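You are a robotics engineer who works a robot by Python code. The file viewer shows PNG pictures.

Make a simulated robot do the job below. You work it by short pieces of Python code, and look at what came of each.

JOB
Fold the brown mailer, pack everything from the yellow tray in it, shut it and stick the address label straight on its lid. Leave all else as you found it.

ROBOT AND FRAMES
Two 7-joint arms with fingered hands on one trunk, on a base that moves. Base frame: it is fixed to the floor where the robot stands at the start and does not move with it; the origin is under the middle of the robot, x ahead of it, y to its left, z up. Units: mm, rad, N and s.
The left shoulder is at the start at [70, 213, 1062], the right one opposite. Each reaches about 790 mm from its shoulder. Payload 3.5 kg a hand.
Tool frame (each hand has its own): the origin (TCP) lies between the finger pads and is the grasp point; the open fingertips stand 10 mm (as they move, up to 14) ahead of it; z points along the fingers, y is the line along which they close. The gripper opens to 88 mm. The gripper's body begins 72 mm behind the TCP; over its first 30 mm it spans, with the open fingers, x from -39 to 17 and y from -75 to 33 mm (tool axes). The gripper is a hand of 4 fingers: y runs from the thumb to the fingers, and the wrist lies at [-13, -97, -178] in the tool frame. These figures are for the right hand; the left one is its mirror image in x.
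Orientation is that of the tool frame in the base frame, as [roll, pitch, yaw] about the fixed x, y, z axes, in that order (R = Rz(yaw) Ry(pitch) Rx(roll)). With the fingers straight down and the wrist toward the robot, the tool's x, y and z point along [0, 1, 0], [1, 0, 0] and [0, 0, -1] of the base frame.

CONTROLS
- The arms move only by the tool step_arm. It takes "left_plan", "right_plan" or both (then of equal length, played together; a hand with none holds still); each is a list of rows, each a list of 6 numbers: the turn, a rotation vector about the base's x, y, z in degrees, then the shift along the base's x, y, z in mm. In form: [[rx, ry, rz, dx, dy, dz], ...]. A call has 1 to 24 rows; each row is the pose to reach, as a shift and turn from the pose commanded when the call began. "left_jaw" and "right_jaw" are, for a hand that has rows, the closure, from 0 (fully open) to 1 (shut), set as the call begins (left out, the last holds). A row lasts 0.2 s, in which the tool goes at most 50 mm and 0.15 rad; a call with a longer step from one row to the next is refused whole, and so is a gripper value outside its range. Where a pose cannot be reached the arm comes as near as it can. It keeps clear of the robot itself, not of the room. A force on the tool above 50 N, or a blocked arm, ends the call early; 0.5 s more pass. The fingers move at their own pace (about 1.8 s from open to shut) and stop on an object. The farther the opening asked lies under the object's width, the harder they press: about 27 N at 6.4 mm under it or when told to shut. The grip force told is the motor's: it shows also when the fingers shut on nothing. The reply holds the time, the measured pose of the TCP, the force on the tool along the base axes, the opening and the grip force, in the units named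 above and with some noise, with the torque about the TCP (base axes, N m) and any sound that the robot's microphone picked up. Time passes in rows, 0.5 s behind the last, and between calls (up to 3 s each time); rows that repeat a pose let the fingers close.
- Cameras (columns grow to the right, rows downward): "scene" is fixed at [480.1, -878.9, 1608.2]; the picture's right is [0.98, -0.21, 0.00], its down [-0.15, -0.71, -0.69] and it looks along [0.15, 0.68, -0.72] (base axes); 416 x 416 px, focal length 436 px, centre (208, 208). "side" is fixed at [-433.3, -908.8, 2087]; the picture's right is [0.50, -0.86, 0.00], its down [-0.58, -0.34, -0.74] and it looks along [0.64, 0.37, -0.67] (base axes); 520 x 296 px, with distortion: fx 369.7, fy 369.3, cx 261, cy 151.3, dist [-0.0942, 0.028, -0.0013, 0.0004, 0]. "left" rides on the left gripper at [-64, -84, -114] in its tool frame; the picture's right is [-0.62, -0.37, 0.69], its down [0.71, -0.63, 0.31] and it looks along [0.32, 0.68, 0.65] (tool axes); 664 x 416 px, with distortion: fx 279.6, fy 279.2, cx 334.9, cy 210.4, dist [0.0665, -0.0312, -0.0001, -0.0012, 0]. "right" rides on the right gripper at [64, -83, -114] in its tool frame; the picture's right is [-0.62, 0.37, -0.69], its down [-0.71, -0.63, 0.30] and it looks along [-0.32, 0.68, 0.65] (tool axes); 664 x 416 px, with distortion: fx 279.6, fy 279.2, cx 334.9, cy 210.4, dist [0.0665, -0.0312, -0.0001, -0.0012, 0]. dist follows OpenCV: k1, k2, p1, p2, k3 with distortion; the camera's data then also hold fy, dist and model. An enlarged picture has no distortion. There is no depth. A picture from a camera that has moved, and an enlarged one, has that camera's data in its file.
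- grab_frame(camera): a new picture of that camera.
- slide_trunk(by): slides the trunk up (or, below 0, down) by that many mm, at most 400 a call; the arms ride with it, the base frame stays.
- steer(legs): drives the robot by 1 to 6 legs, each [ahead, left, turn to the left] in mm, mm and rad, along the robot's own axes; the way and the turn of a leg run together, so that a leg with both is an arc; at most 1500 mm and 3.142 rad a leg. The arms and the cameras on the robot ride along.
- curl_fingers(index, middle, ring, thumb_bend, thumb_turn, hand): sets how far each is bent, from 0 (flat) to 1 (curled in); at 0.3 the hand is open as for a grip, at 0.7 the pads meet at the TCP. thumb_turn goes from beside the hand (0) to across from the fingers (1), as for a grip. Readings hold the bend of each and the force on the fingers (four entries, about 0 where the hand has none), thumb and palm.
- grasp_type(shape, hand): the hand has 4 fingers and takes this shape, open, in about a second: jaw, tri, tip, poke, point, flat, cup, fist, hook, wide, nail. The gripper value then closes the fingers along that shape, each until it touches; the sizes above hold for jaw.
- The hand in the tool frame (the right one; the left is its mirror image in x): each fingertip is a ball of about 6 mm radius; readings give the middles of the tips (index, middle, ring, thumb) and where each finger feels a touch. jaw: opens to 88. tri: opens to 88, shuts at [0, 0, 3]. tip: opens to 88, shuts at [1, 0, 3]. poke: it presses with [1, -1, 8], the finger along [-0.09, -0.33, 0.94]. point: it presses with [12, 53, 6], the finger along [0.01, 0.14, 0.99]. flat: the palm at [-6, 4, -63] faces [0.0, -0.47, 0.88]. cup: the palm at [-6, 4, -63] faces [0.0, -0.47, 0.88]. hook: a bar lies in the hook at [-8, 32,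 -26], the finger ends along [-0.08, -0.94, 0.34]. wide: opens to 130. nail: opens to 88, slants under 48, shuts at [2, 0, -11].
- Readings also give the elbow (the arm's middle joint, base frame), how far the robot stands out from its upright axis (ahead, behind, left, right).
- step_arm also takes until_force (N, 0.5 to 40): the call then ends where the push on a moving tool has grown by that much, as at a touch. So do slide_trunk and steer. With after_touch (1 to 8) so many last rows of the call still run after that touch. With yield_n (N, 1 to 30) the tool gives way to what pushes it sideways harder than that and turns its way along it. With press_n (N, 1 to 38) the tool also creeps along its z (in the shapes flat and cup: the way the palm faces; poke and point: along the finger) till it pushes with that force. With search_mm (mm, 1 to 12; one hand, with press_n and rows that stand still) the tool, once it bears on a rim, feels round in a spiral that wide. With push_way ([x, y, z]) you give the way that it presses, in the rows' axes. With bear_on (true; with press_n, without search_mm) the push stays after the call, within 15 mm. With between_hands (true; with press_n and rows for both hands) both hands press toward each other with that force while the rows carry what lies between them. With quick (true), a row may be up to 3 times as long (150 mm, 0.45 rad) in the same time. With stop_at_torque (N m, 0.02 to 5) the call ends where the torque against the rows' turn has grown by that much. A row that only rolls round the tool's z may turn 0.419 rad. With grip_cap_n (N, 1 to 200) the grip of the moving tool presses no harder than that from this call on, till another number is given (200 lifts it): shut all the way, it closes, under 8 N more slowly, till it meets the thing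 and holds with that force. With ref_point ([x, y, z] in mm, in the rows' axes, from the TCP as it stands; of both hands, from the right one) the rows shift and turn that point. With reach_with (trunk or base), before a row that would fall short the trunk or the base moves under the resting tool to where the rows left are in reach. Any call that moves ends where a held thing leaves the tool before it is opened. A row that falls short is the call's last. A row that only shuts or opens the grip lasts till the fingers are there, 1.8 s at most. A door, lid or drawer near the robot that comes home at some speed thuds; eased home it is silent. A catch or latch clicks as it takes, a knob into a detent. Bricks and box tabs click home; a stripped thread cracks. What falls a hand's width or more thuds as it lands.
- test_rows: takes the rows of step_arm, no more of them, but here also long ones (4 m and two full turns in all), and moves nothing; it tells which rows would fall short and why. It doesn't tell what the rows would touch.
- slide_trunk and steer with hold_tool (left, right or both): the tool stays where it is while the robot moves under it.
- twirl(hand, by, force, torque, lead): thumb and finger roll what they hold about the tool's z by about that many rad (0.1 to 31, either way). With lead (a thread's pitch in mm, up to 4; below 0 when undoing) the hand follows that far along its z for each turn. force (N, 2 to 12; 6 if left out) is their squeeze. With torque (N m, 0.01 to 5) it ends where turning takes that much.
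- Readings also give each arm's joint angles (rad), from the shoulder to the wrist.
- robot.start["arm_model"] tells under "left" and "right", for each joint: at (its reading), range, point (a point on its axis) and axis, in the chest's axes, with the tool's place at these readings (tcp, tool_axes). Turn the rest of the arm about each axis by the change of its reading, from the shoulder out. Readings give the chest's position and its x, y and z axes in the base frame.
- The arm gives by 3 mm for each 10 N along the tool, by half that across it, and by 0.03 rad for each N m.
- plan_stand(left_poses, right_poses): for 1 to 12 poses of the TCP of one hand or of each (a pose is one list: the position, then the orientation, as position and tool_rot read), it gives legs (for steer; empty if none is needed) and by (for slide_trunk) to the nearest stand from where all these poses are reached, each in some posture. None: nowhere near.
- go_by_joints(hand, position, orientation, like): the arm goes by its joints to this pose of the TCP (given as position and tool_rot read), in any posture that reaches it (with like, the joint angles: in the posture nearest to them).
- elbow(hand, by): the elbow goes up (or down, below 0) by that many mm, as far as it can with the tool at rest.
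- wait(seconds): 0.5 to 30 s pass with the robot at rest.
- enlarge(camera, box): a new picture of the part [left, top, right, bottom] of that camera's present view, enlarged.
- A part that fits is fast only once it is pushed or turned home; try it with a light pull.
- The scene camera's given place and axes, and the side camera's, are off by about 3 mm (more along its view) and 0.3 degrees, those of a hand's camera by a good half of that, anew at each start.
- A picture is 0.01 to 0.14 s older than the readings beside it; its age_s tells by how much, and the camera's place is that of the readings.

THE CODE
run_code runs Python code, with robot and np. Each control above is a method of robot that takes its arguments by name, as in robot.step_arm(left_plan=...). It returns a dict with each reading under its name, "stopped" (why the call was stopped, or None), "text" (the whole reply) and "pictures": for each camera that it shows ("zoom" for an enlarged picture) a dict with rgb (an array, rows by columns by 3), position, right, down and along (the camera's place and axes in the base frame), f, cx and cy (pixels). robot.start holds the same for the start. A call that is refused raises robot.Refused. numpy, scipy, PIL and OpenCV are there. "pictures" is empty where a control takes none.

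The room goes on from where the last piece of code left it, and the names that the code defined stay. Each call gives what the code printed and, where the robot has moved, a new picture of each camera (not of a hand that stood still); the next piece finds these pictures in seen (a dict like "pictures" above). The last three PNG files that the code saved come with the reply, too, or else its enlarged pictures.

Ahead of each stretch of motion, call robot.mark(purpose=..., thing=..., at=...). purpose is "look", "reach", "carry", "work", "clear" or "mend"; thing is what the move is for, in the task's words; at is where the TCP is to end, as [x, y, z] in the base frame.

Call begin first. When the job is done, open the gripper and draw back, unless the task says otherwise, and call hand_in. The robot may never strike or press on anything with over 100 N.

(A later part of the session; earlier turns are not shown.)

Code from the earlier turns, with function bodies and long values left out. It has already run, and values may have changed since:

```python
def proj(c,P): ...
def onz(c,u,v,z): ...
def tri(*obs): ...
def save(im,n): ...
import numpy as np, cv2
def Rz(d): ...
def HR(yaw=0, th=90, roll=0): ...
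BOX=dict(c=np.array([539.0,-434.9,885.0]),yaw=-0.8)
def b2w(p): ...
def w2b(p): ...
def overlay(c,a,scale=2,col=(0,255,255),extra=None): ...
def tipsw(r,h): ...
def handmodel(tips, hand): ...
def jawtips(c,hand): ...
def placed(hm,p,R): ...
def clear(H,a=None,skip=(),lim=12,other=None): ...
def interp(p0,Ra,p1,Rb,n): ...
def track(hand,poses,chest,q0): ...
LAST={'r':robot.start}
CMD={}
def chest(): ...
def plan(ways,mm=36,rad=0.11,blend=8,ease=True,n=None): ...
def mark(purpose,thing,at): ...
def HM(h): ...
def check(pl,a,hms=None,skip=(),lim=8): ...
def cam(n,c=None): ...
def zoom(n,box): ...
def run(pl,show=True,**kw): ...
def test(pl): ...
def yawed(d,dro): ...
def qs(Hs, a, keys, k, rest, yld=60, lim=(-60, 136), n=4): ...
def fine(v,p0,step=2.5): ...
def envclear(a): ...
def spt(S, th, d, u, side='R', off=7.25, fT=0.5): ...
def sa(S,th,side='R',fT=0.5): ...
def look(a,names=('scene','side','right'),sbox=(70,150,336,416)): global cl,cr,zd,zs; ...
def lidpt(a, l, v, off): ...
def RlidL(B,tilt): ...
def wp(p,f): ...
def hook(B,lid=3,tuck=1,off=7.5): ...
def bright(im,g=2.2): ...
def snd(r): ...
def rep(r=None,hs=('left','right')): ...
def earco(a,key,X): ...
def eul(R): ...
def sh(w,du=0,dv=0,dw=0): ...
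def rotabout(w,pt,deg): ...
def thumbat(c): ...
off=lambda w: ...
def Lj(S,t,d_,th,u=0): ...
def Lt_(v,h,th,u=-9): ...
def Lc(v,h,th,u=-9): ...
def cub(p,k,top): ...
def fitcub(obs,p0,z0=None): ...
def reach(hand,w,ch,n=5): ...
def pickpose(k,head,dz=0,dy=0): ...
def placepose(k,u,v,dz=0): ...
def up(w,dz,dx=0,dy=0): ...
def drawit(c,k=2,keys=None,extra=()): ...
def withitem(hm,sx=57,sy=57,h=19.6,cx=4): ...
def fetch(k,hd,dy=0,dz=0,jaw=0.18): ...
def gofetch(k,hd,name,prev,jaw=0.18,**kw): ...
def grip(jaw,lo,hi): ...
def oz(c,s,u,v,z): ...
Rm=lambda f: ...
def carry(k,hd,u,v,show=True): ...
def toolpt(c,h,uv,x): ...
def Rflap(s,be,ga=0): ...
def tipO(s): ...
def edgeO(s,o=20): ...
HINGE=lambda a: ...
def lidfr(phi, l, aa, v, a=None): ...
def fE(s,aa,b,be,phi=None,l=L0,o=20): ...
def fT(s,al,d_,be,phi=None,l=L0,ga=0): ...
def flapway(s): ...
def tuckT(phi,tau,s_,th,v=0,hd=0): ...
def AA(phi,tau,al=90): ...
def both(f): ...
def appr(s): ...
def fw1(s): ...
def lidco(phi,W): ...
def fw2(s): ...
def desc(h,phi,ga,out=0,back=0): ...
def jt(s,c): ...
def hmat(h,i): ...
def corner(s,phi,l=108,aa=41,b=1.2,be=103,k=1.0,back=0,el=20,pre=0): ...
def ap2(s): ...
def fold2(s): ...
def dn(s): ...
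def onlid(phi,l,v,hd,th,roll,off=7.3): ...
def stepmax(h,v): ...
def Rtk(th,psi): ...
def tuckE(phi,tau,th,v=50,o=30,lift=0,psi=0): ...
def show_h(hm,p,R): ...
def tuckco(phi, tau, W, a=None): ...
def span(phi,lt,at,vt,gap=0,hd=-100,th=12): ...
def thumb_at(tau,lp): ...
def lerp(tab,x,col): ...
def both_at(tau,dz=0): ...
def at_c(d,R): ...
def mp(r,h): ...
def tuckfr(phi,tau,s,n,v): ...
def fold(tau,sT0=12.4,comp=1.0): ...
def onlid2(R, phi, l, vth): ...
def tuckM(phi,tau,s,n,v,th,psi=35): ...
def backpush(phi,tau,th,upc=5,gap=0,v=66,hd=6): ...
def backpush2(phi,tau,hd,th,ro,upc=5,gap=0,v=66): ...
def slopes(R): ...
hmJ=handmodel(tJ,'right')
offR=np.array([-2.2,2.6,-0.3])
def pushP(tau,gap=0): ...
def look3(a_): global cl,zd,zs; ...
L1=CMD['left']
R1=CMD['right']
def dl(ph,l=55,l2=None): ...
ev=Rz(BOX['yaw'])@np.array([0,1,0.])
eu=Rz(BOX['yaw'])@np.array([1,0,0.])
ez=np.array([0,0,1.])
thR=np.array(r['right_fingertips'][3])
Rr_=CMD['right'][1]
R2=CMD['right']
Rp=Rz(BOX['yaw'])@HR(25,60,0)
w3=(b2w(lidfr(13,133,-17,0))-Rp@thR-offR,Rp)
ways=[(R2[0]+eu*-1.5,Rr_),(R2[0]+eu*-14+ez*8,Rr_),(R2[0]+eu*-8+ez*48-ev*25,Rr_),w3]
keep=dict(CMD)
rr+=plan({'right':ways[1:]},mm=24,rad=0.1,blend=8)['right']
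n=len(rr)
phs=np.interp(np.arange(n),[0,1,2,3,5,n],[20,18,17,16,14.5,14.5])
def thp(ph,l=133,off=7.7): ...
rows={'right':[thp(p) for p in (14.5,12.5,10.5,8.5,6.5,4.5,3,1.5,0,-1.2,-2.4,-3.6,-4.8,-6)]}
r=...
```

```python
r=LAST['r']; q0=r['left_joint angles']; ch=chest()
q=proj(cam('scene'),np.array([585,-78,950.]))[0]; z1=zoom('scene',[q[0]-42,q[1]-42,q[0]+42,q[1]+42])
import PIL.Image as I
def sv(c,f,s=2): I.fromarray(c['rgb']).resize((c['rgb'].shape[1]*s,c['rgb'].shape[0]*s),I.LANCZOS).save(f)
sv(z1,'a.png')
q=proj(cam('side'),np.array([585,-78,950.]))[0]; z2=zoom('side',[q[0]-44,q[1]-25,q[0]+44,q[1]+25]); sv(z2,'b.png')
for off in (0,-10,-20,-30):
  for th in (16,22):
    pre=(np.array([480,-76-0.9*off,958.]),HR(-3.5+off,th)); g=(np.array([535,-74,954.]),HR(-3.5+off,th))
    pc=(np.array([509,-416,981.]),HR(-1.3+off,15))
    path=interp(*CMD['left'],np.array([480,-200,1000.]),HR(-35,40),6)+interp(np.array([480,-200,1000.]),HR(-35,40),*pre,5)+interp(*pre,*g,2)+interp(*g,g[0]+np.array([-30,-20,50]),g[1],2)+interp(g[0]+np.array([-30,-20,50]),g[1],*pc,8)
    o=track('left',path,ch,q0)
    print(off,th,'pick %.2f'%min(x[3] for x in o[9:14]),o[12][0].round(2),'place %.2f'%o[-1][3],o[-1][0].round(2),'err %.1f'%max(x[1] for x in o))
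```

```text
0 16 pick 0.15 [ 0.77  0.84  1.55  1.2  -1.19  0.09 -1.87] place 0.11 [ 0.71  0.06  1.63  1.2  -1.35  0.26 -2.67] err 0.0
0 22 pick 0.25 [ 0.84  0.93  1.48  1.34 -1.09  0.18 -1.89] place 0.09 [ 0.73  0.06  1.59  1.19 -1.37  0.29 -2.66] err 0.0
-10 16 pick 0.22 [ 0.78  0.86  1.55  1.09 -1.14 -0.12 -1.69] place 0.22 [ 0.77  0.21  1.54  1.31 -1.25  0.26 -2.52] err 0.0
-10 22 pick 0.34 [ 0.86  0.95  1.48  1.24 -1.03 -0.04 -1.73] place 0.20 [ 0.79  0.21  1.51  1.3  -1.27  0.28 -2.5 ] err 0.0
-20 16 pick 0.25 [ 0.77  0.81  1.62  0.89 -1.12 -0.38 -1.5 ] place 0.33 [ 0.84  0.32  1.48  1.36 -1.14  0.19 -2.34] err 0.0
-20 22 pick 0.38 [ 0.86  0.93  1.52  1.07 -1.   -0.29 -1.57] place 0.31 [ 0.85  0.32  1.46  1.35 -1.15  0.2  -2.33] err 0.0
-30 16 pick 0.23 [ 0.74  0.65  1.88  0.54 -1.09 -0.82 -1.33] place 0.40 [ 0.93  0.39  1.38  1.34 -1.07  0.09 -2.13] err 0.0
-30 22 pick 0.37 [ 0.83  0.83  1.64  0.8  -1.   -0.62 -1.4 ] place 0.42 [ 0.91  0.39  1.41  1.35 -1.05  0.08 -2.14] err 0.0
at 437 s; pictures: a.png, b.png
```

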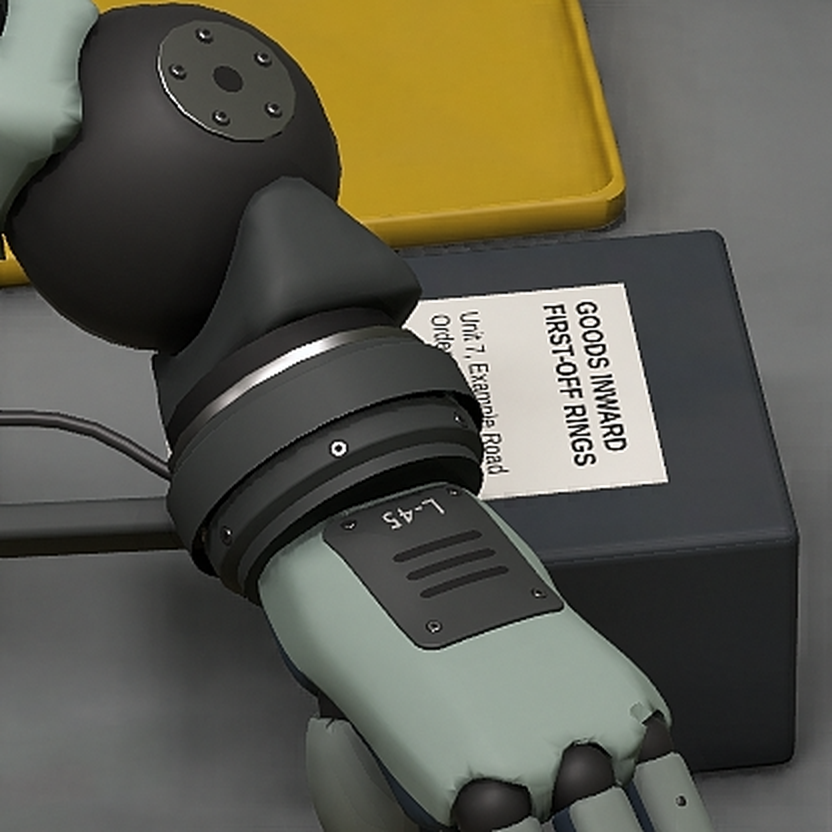

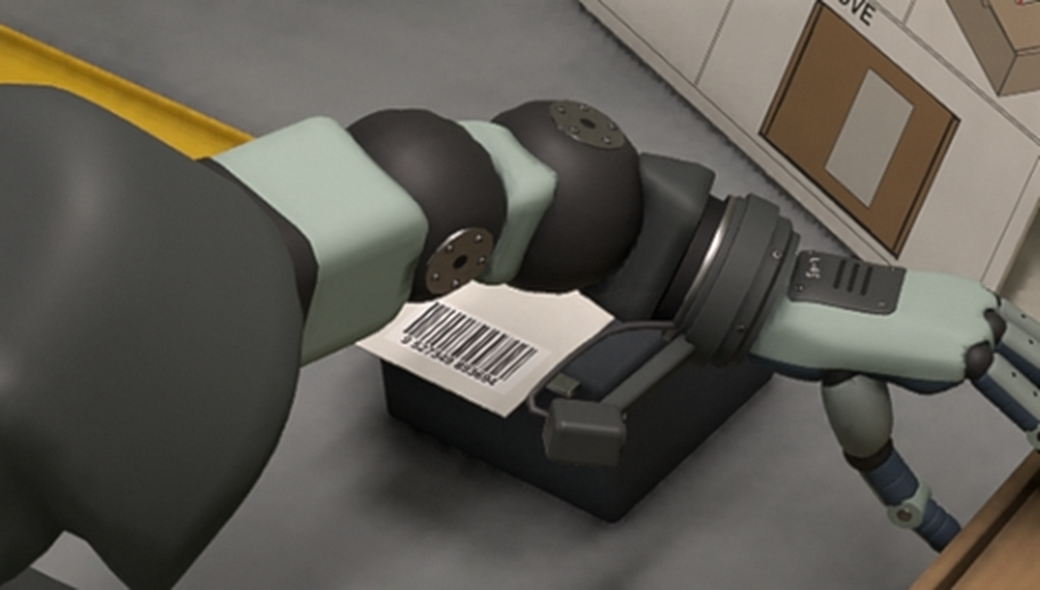

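```python
RG=HR(-3.5-15,19)
gpos=np.array([535.5,-75,954.])
hdv=np.array([np.cos(np.radians(-12)),np.sin(np.radians(-12)),0])
pre=(gpos-48*hdv+np.array([0,0,3]),RG)
p0,Ra=CMD['left']; im=interp(p0,Ra,*pre,10)
ways=[(p0+np.array([-8,12,32]),im[0][1]),(np.array([505,-235,1003.]),im[4][1]),(np.array([462,-140,985.]),im[7][1]),pre]
plL=plan({'left':ways},mm=34,rad=0.11,blend=14)
n=len(plL['left']); R3=CMD['right']
plL['right']=[(R3[0]+ez*min(5*(i+1),18),R3[1]) for i in range(n)]
hm7=handmodel(jawtips(0.62,'left'),'left')
for i,(p,R) in enumerate(plL['left']): print(i,p.round(0),clear(placed(hm7,p,R),AA(0,90),lim=16,other=placed(hmJ,*plL['right'][i])))
print('grasp',clear(placed(handmodel(jawtips(0.62,'left'),'left'),gpos,RG),AA(0,90),lim=25),clear(placed(handmodel(jawtips(1,'left'),'left'),gpos,RG),AA(0,90),lim=25))
check(plL,AA(0,90),lim=-50)
print(test(plL))
```

```text
0 [ 563. -297.  984.] {}
1 [ 553. -286.  993.] {}
2 [ 541. -273.  997.] {}
3 [ 527. -258. 1000.] {}
4 [ 511. -238. 1000.] {}
5 [ 495. -211.  998.] {}
6 [ 479. -177.  992.] {}
7 [ 470. -143.  984.] {}
8 [ 472. -113.  975.] {}
9 [481. -88. 965.] {}
10 [489. -65. 957.] {}
grasp {'table': ('wrist', 18.1), 'disp': ('middle3', 8.5), 'label': ('index3', 8.3)} {'table': ('wrist', 18.1), 'disp': ('ring3', -2.7), 'label': ('index3', -6.0)}
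left 11 rows; ik err 0.0 margin 0.33 q end [ 0.76  1.04  1.51  1.31 -1.14 -0.17 -1.71]
right 11 rows; ik err 0.0 margin 0.68 q end [ 1.23  0.59  1.72  1.81  0.3   0.82 -1.57]
test: every row is in reach
True
at 437 s; pictures: scene, side
```

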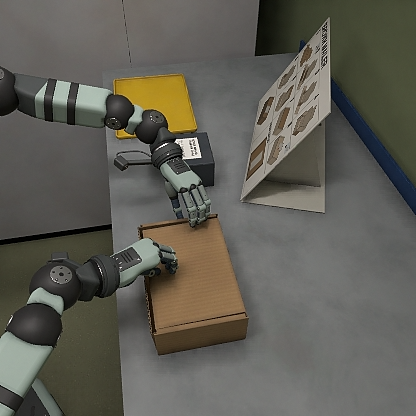

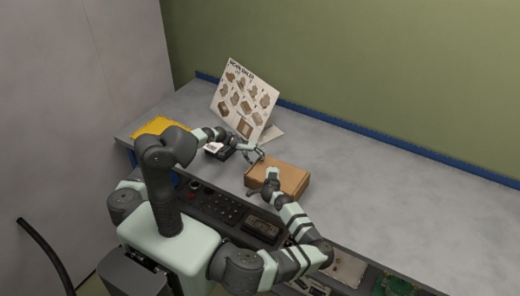

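```python
mark('reach','address label',pre[0])
r=run(plL)
print(r.get('left_touch'), r.get('right_touch'),[w2b(t).round(1) for t in tipsw(r,'right')])
zs=zoom('scene',(110,190,270,350)); save(overlay(zs,AA(0,90),2),'a.png')
cr=cam('right'); save(overlay(cr,AA(0,90),2),'b.png')
cl=cam('left'); sv(cl,'c.png')
```

```text
t 439.6 stopped: None | []
  left box [-72.21 350.16  79.3 ] rpy [109.21  -0.06  71.05] F [-0.47 -1.11 -0.1 ] w 37.3 ff [0.1, 0.0, 0.0, 0.0, 0.1, 0.0] q [0.77, 1.06, 1.51, 1.33, -1.13, -0.18, -1.7]
  right box [-51.41   6.64 105.5 ] rpy [149.77   0.11 113.79] F [-0.7  -0.22 -0.7 ] w 10.0 ff [0.1, 0.0, 0.0, 0.1, 0.0, 0.0] q [1.06, 0.55, 1.93, 1.8, 0.33, 0.86, -1.74]
None None [array([-44.3,  15.9, 108.2]), array([-37.1,   3.5, 108.5]), array([-32.9, -10.6, 110.5]), array([-59.4,   2.8,  97.2])]
at 440 s; pictures: scene, right, left, side, a.png, b.png, c.png
```

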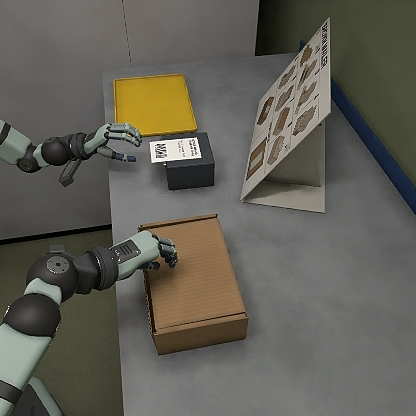

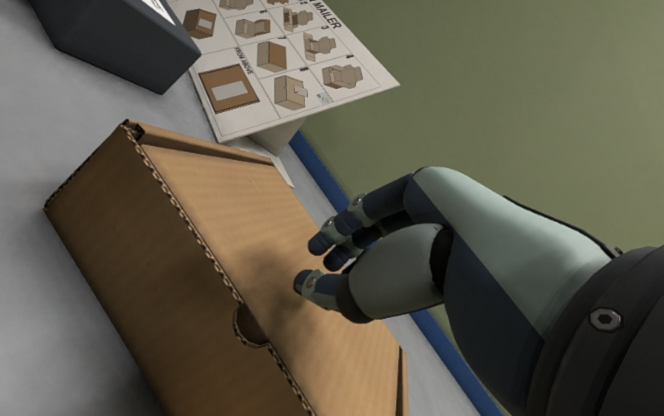

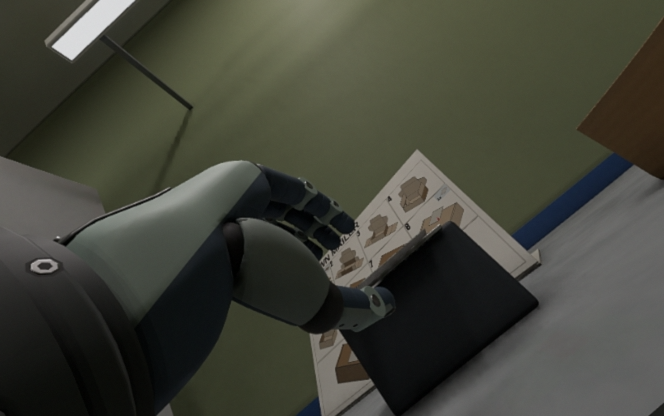

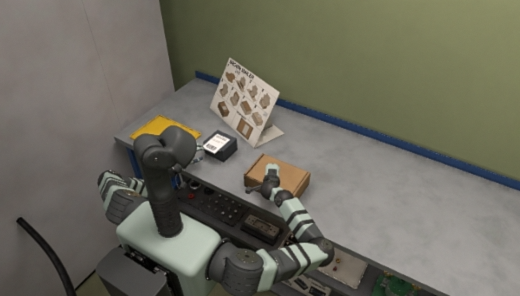

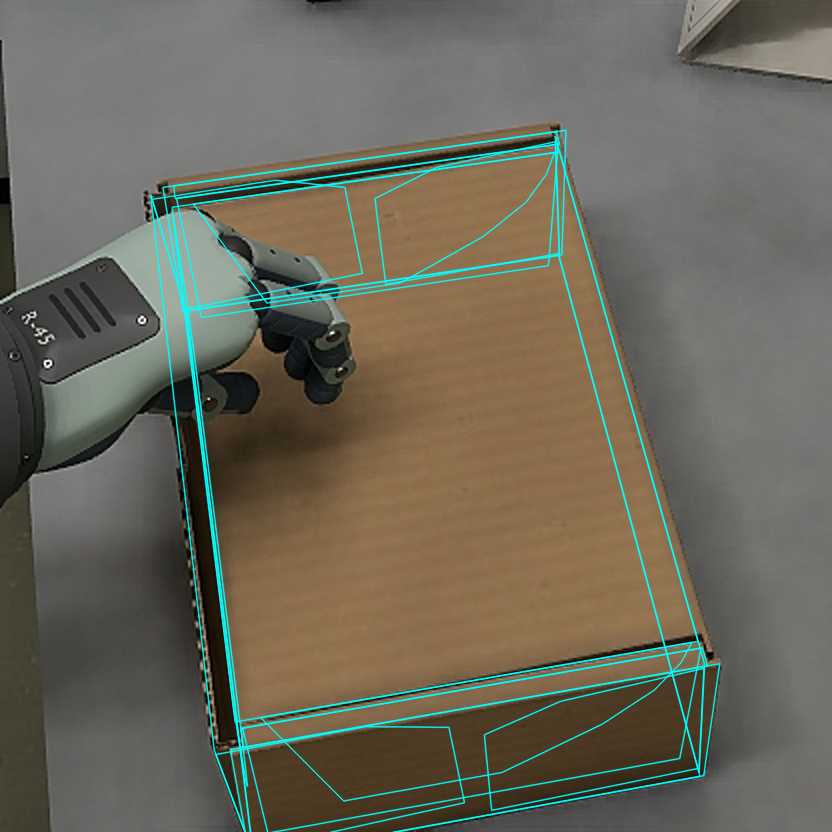

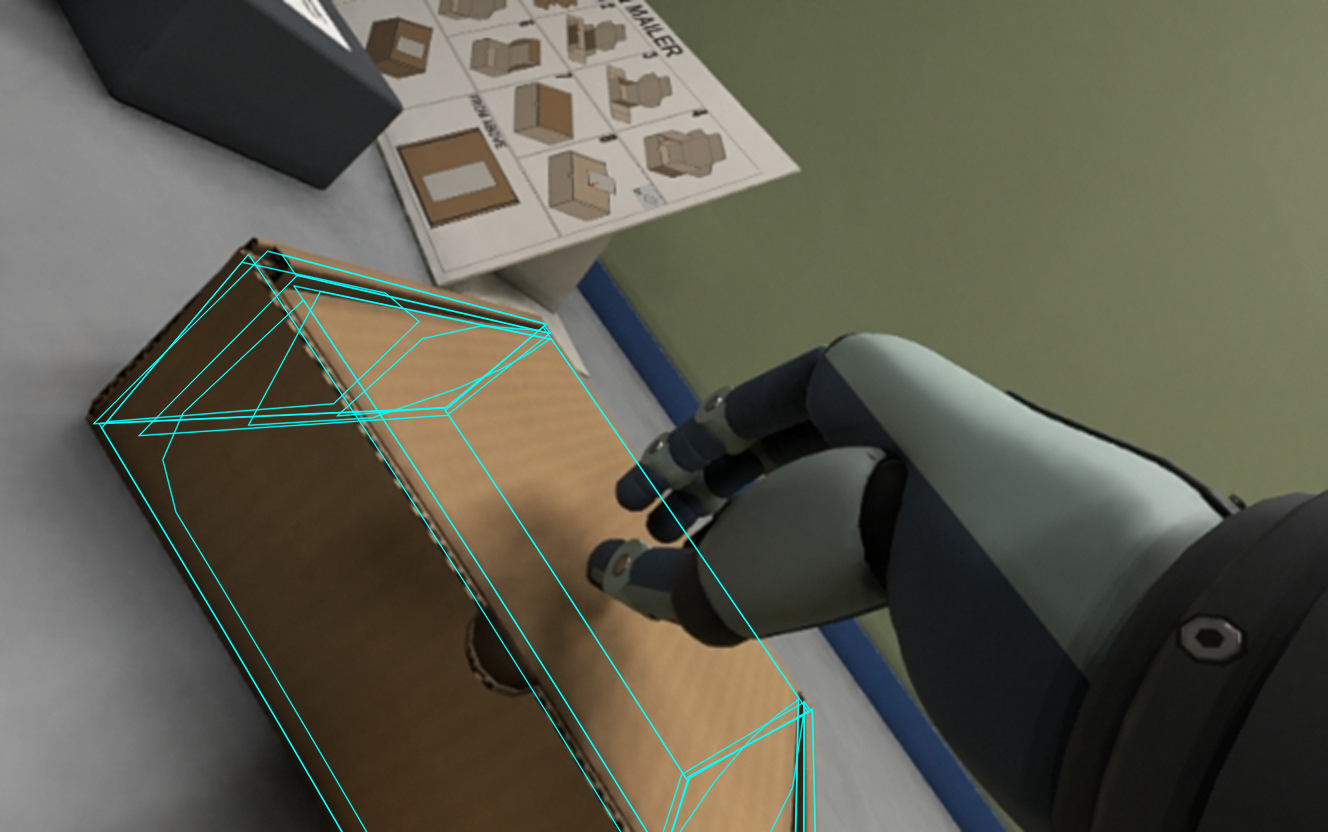

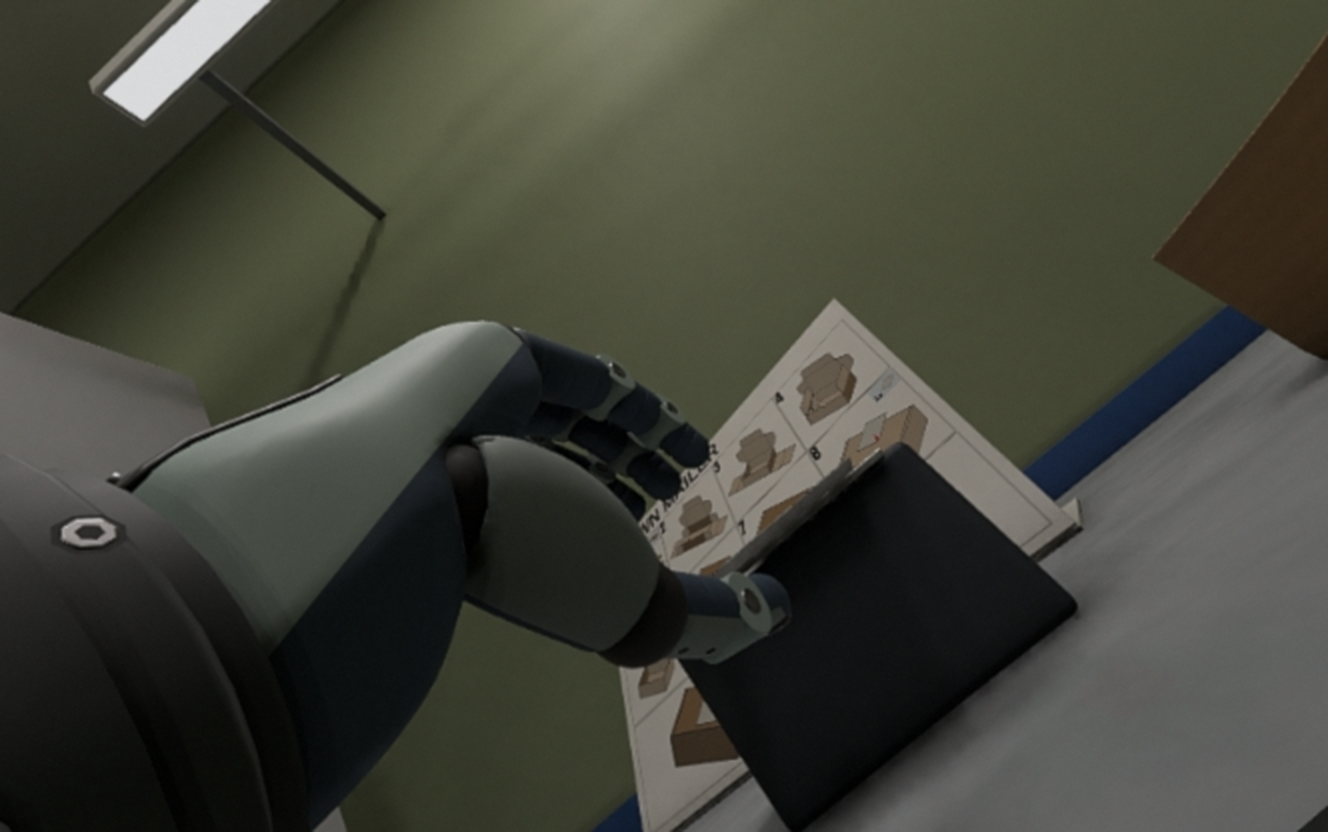

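```python
z=zoom('right',(255,62,345,118)); sv(z,'a.png')
zl=zoom('left',(335,200,485,294)); sv(zl,'b.png')
q=proj(cam('scene'),np.array([570,-78,950.]))[0]; z1=zoom('scene',[q[0]-45,q[1]-45,q[0]+45,q[1]+45]); sv(z1,'c.png')
```

```text
at 440 s; pictures: a.png, b.png, c.png
```

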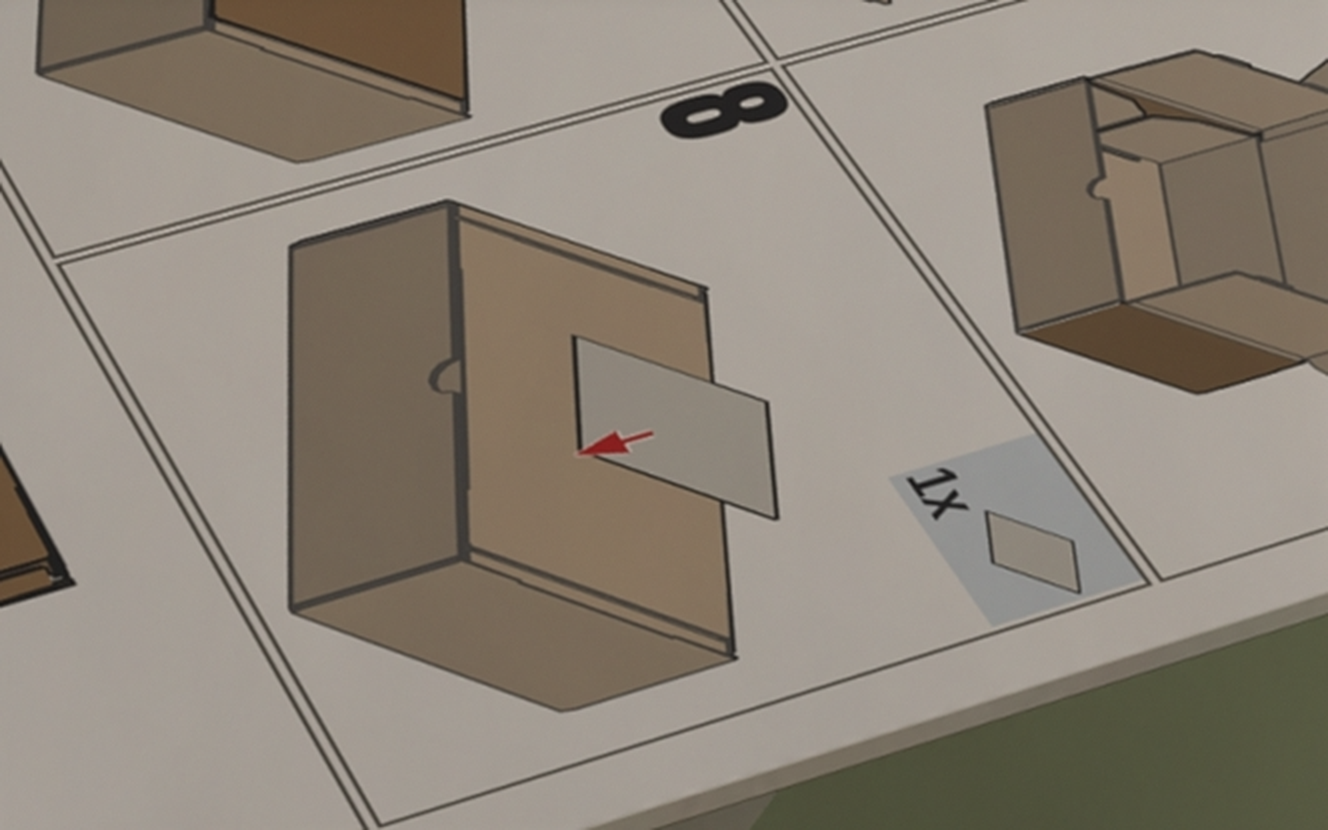

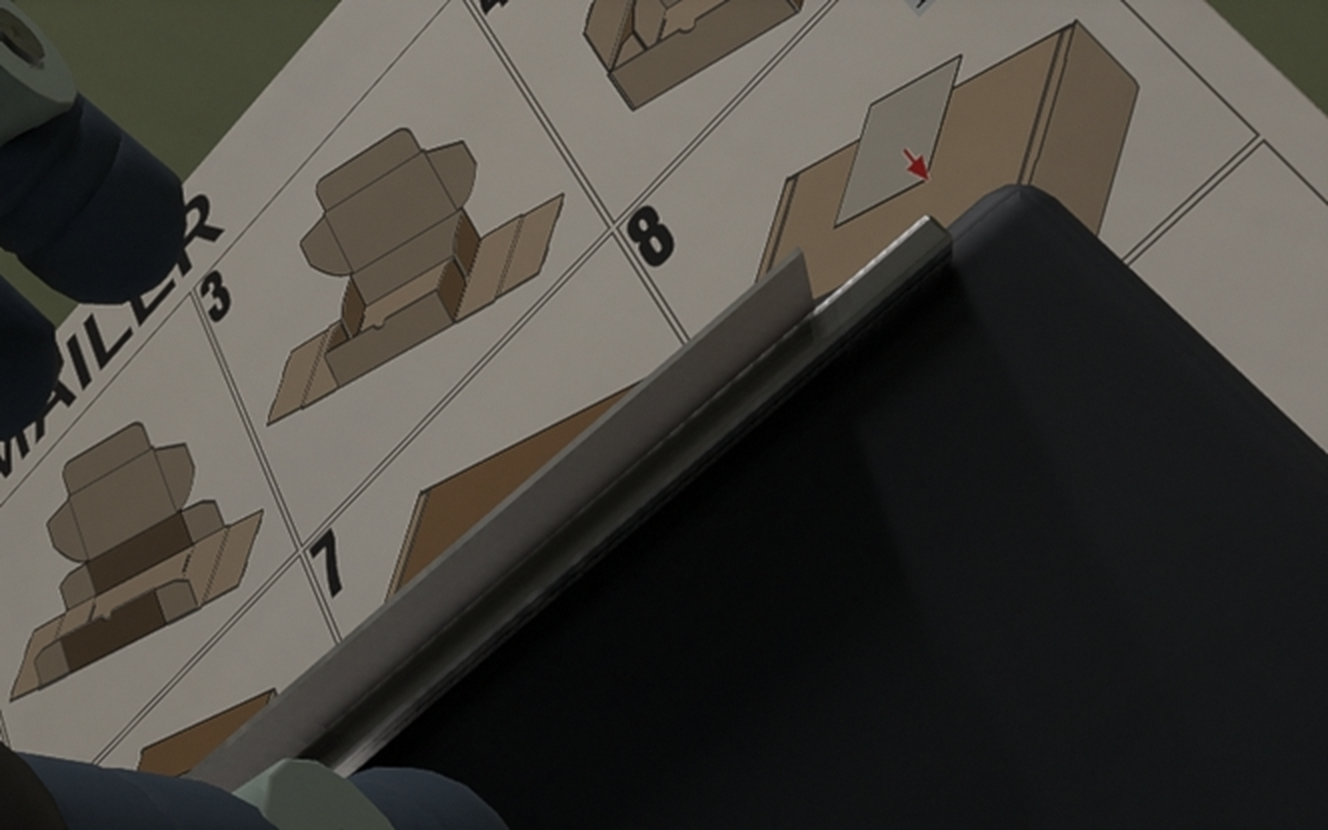

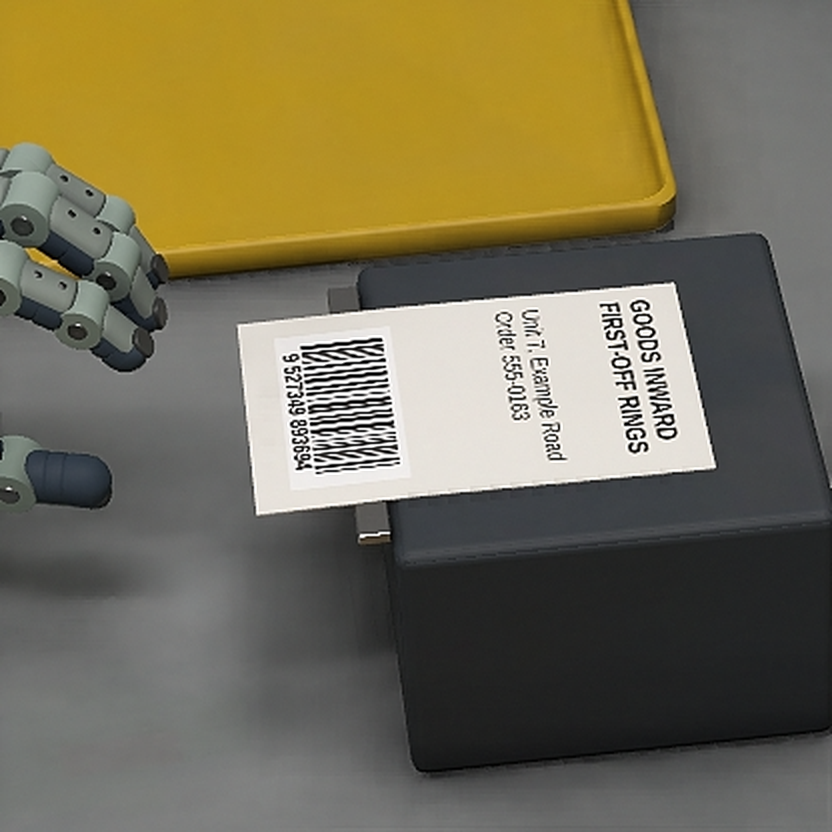

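```python
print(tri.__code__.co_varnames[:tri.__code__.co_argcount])
def px(c,s,u,v): return (c,(u+0.5)/s-0.5,(v+0.5)/s-0.5)
def tri2(*obs):
    M=np.zeros((3,3)); b=np.zeros(3); R_=[]
    for c,u,v in obs:
        o=np.array(c['position'],float); p=onz(c,u,v,0); d=(np.array(p)-o); d/=np.linalg.norm(d)
        P_=np.eye(3)-np.outer(d,d); w=1/np.linalg.norm(o-np.array([550,-200,950]))
        M+=w*P_; b+=w*P_@o; R_.append((o,P_))
    x=np.linalg.solve(M,b); return x,[round(float(np.linalg.norm(P_@(x-o))),1) for o,P_ in R_]
nr,e=tri2(px(zl,2,801,251),px(z1,2,258,515)); print('nearR',nr,e)
pr,e=tri2(px(zl,2,927,217),px(z1,2,359,535)); print('plate',pr,e)
zz=nr[2]
LC={k:np.array(onz(*px(z1,2,*uv),zz)) for k,uv in dict(nR=(258,515),nL=(237,324),fR=(717,467),fL=(677,282)).items()}
print(LC, np.linalg.norm(LC['fR']-LC['nR']),np.linalg.norm(LC['nL']-LC['nR']), np.degrees(np.arctan2(*(LC['fR']-LC['nR'])[[1,0]])),np.degrees(np.arctan2(*(LC['fL']-LC['nL'])[[1,0]])))
print([np.array(onz(*px(z1,2,*uv),zz)).round(1) for uv in ((359,535),(329,289))])
r=LAST['r']; print(tipsw(r,'left'), mp(r,'left')[0]-CMD['left'][0])
# where the scene camera sees the left thumb tip against its reading
print(proj(z1,tipsw(r,'left')[3])[0]*2, proj(z1,tipsw(r,'left')[0])[0]*2)
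```

```text
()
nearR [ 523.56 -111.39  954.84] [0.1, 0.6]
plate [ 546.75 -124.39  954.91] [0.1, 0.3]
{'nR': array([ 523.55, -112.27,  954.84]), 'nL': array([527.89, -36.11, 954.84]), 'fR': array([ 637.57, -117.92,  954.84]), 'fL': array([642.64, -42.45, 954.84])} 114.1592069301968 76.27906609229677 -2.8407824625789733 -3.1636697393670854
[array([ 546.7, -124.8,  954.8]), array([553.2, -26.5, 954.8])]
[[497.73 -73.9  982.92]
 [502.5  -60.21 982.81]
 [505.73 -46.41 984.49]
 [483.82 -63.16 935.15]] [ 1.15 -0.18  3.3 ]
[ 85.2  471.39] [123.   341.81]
at 440 s; pictures: none, as the robot has not moved
```

```python
RG=HR(-3-15,17)
offL=np.array([0.8,-0.3,3.0])
g=(np.array([535.8,-74.5,956.0])-offL,RG)
plG=plan({'left':[g]},mm=14,rad=0.05)
print(len(plG['left']),clear(placed(HM('left'),g[0]+offL,RG),AA(0,90),lim=20))
if test(plG):
    mark('reach','address label',g[0])
    r=run(plG,left_jaw=0.75)
    print(r['left_position'],tipsw(r,'left'))
    r=run({'left':[g]*3},left_jaw=1.0,grip_cap_n=12)
    print(r['left_position'],r['left_fingertips'],r.get('left_touch'),r['left_grasp_force'])
    cl=cam('left'); sv(cl,'b.png')
    q=proj(cam('scene'),np.array([570,-78,950.]))[0]; z1=zoom('scene',[q[0]-45,q[1]-45,q[0]+45,q[1]+45]); sv(z1,'c.png')
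```

```text
4 {'table': ('wrist', 14.4), 'disp': ('thumb3', 10.7), 'label': ('middle3', 12.9)}
test: every row is in reach
t 440.8 stopped: None | []
  left box [-26.21 342.    74.  ] rpy [107.37  -0.06  71.62] F [-0.41  0.39 -0.5 ] w 23.5 ff [0.1, 0.0, 0.0, 0.0, 0.0, 0.0] q [0.77, 0.88, 1.62, 1.06, -1.08, -0.25, -1.64]
  right box [-51.21   6.65 105.3 ] rpy [149.77   0.11 113.79] F [0. 0. 0.] w 10.0 ff [0.0, 0.0, 0.0, 0.1, 0.0, 0.0] q [1.06, 0.55, 1.93, 1.8, 0.33, 0.86, -1.74]
[535.5, -74.4, 955.0] [[539.3  -80.94 968.42]
 [544.05 -67.67 969.8 ]
 [548.03 -54.45 972.24]
 [532.83 -73.71 943.18]]
t 442.7 stopped: None | []
  left box [-27.02 342.38  73.9 ] rpy [107.09  -0.11  71.85] F [ 1.1  -0.08  2.  ] w 0.1 ff [7.6, 2.7, 1.4, 0.0, 8.4, 0.0] q [0.77, 0.88, 1.62, 1.06, -1.08, -0.25, -1.64]
  right box [-51.31   6.54 105.4 ] rpy [149.77   0.11 113.79] F [1.7  0.24 0.4 ] w 10.0 ff [0.0, 0.0, 0.0, 0.0, 0.1, 0.0] q [1.06, 0.55, 1.93, 1.8, 0.33, 0.86, -1.74]
[534.7, -74.0, 954.9] [[-4.9, 3.4, 2.4], [10.0, 4.9, 3.8], [23.9, 3.5, -0.3], [-0.6, -5.4, 1.8]] [[-5.3, 0.8, 3.5], [10.4, 1.1, 3.7], [23.0, -0.1, 1.4], [0.1, -1.1, 0.6]] 12.3
at 443 s; pictures: scene, left, side, b.png, c.png
```

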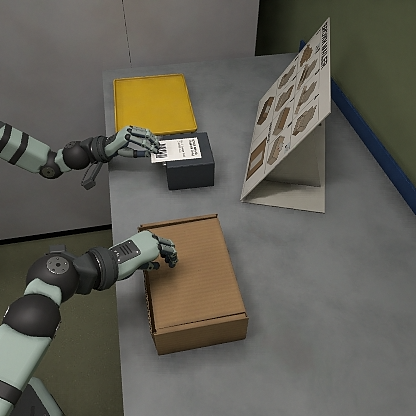

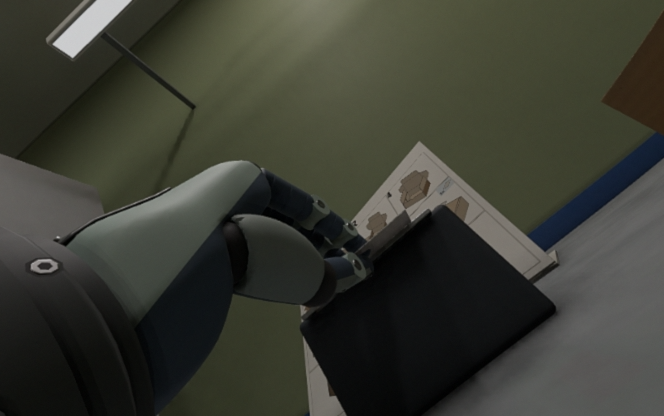

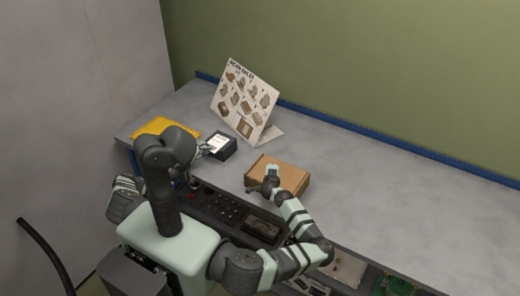

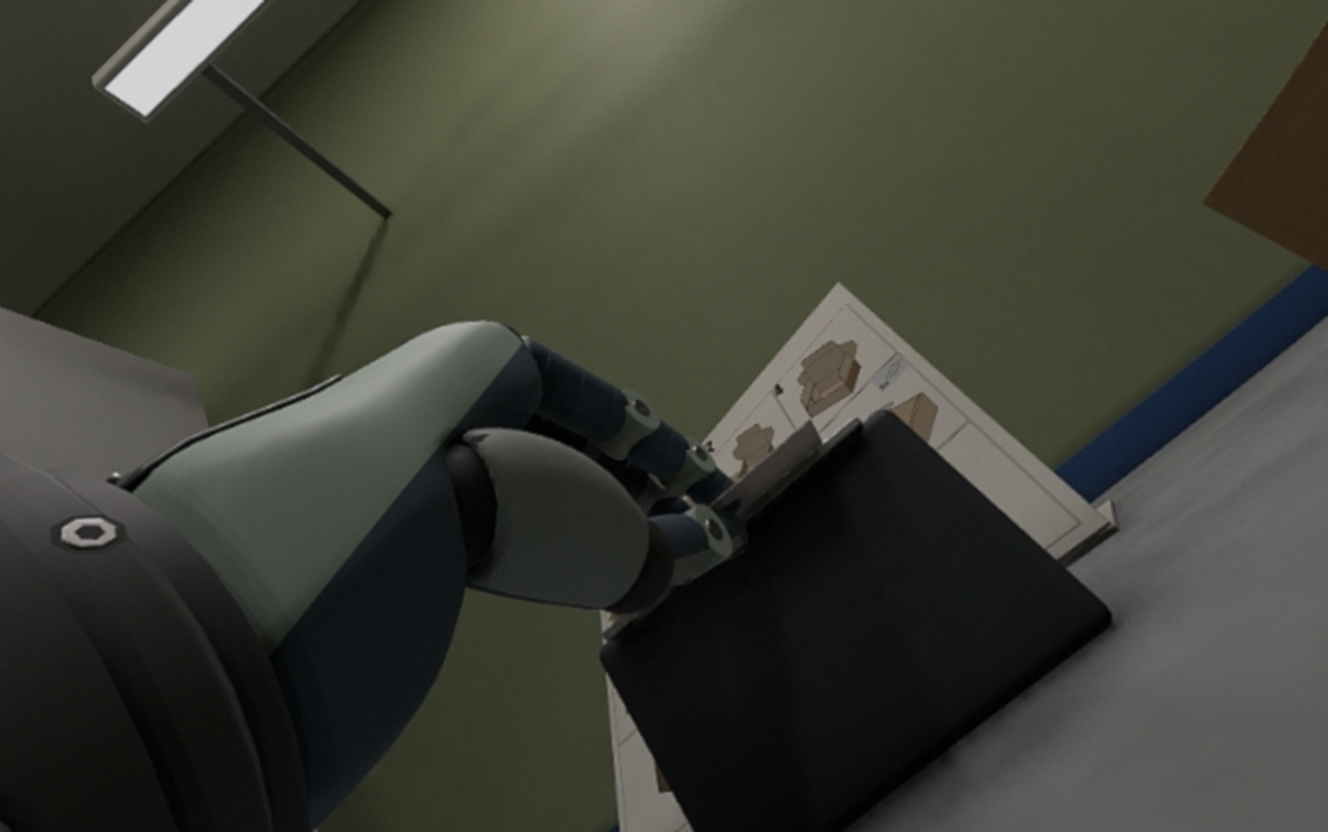

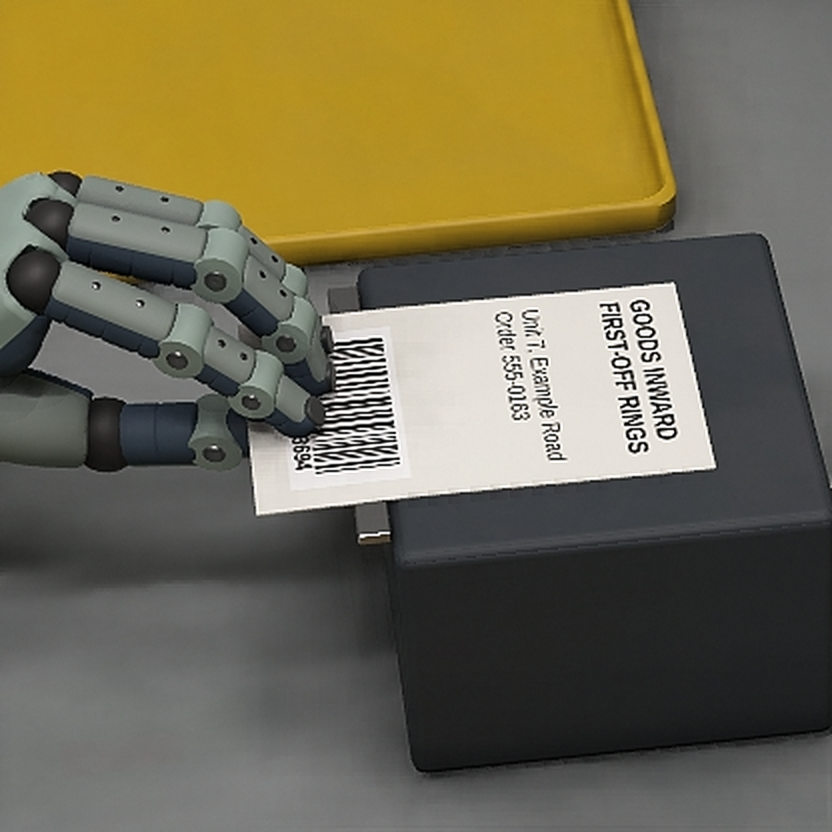

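```python
ex=np.array([1.,0,0])
rows={'left':[(g[0]+ez*dz-ex*dx,RG) for dz,dx in ((3,1),(7,3),(12,6),(18,9),(25,12),(33,15),(41,18),(48,20))]}
mark('carry','address label (peel it off the dispenser)',rows['left'][-1][0])
r=run(rows,until_force=9)
print(r['left_position'],r['left_fingertips'],r.get('left_touch'),r['left_grasp_force'])
cl=cam('left'); sv(cl,'a.png')
q=proj(cam('side'),np.array([565,-78,980.]))[0]; z2=zoom('side',[q[0]-44,q[1]-25,q[0]+44,q[1]+25]); sv(z2,'b.png')
q=proj(cam('scene'),np.array([560,-78,975.]))[0]; z1=zoom('scene',[q[0]-45,q[1]-45,q[0]+45,q[1]+45]); sv(z1,'c.png')
```

```text
t 445.8 stopped: None | []
  left box [-47.1  341.22 122.  ] rpy [107.31   0.    71.51] F [ 0.81 -0.58 -0.5 ] w 0.1 ff [6.7, 3.1, 0.1, 0.0, 9.8, 0.0] q [0.85, 1.07, 1.55, 1.39, -1.04, -0.14, -1.74]
  right box [-51.21   6.75 105.4 ] rpy [149.77   0.11 113.79] F [0.28 0.81 0.6 ] w 10.0 ff [0.1, 0.1, 0.1, 0.0, 0.0, 0.0] q [1.06, 0.55, 1.93, 1.8, 0.33, 0.86, -1.74]
[514.6, -74.7, 1003.0] [[-5.8, 2.5, 2.9], [10.0, 4.9, 3.8], [22.9, 2.6, -0.6], [0.8, -4.5, 2.6]] [[-5.6, 0.1, 3.3], [9.9, 1.0, 3.8], None, [-1.3, 0.2, 1.6]] 11.9
at 446 s; pictures: scene, left, side, a.png, b.png, c.png
```

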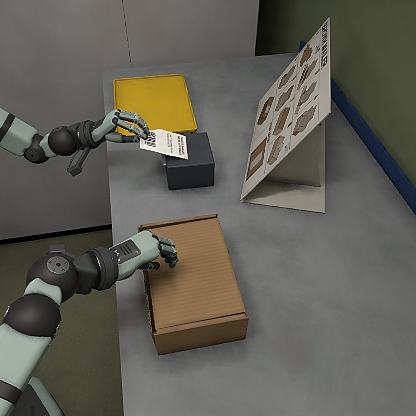

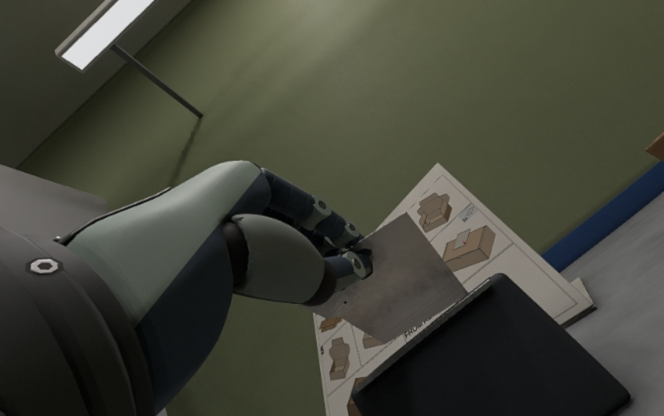

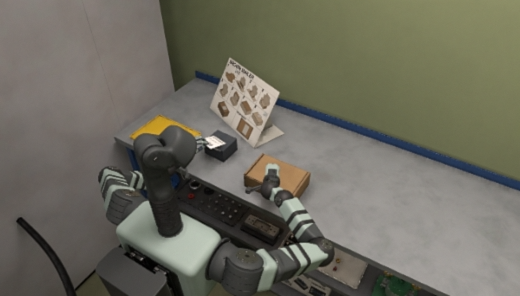

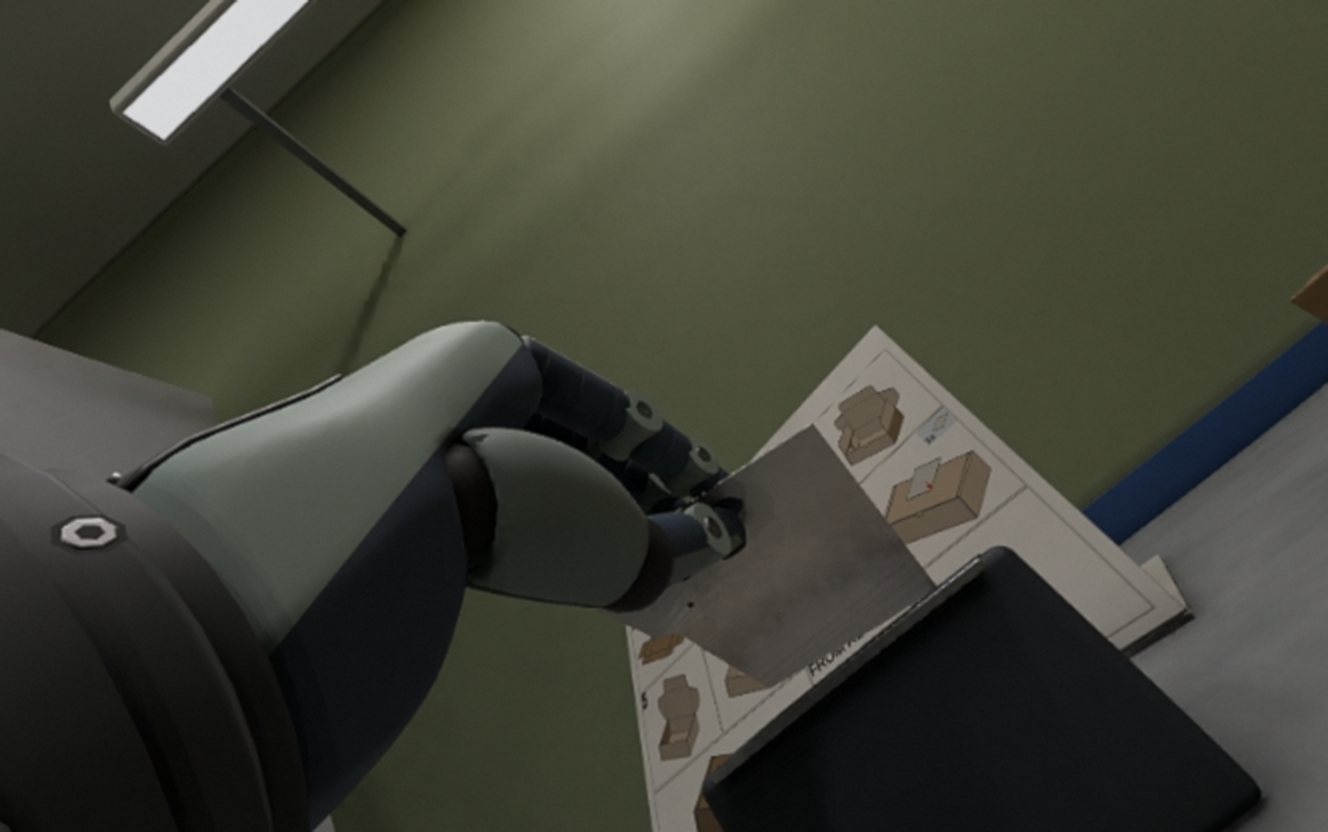

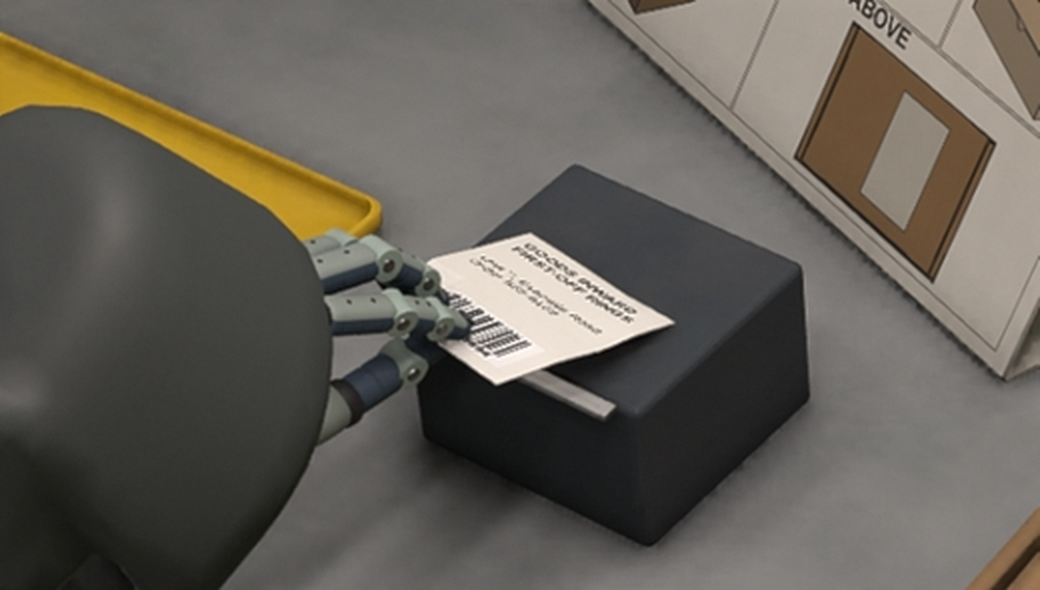

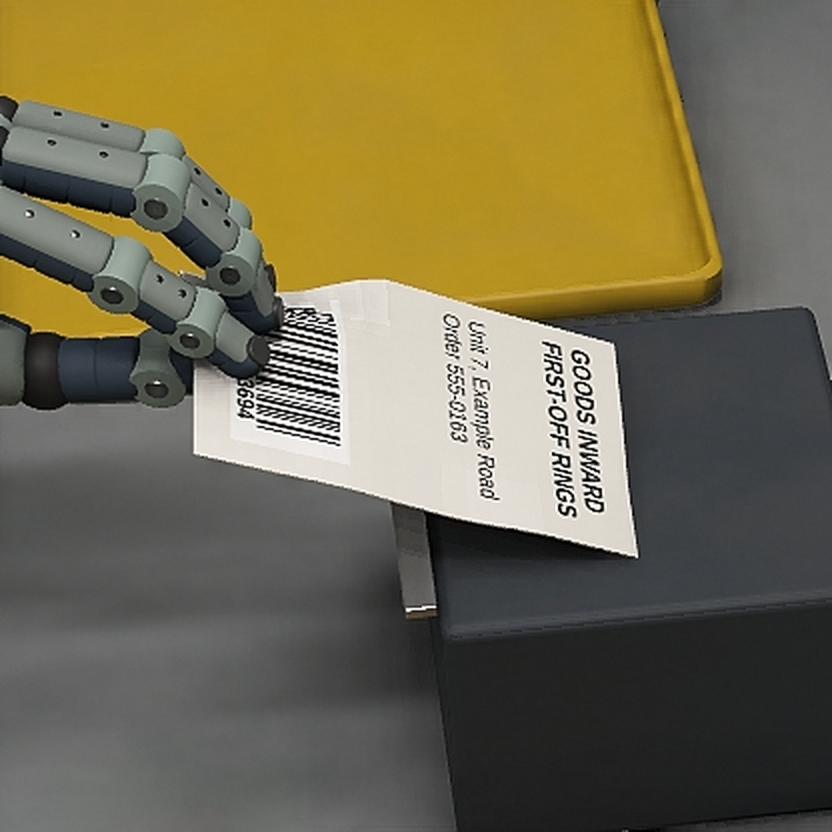

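```python
r=LAST['r']; pL,RL=mp(r,'left')
C={}
C['nR']=tri2(px(z1,2,193,454),px(z2,2,497,385),px(cl,2,812,424))
C['fR']=tri2(px(z1,2,638,558),px(z2,2,675,323))
C['fL']=tri2(px(z1,2,613,343),px(z2,2,530,232),px(cl,2,768,686))
for k,(x,e) in C.items(): print(k,x.round(1),e,'tool',(RL.T@(x-pL)).round(1))
print(np.linalg.norm(C['fR'][0]-C['nR'][0]),np.linalg.norm(C['fR'][0]-C['fL'][0]))
zl=zoom('left',(280,190,500,360)); sv(zl,'a.png')
```

```text
nR [ 501.1 -111.   999.7] [0.1, 0.3, 0.0] tool [-38.7  -3.6  -0.2]
fR [ 606.1 -116.3  953.5] [0.0, 0.0] tool [-10.4 -17.5 110.2]
fL [613.3 -42.5 964.4] [0.6, 0.6, 0.1] tool [ 61.9 -12.   91.1]
114.86430164050489 74.94300645878114
at 446 s; pictures: a.png
```

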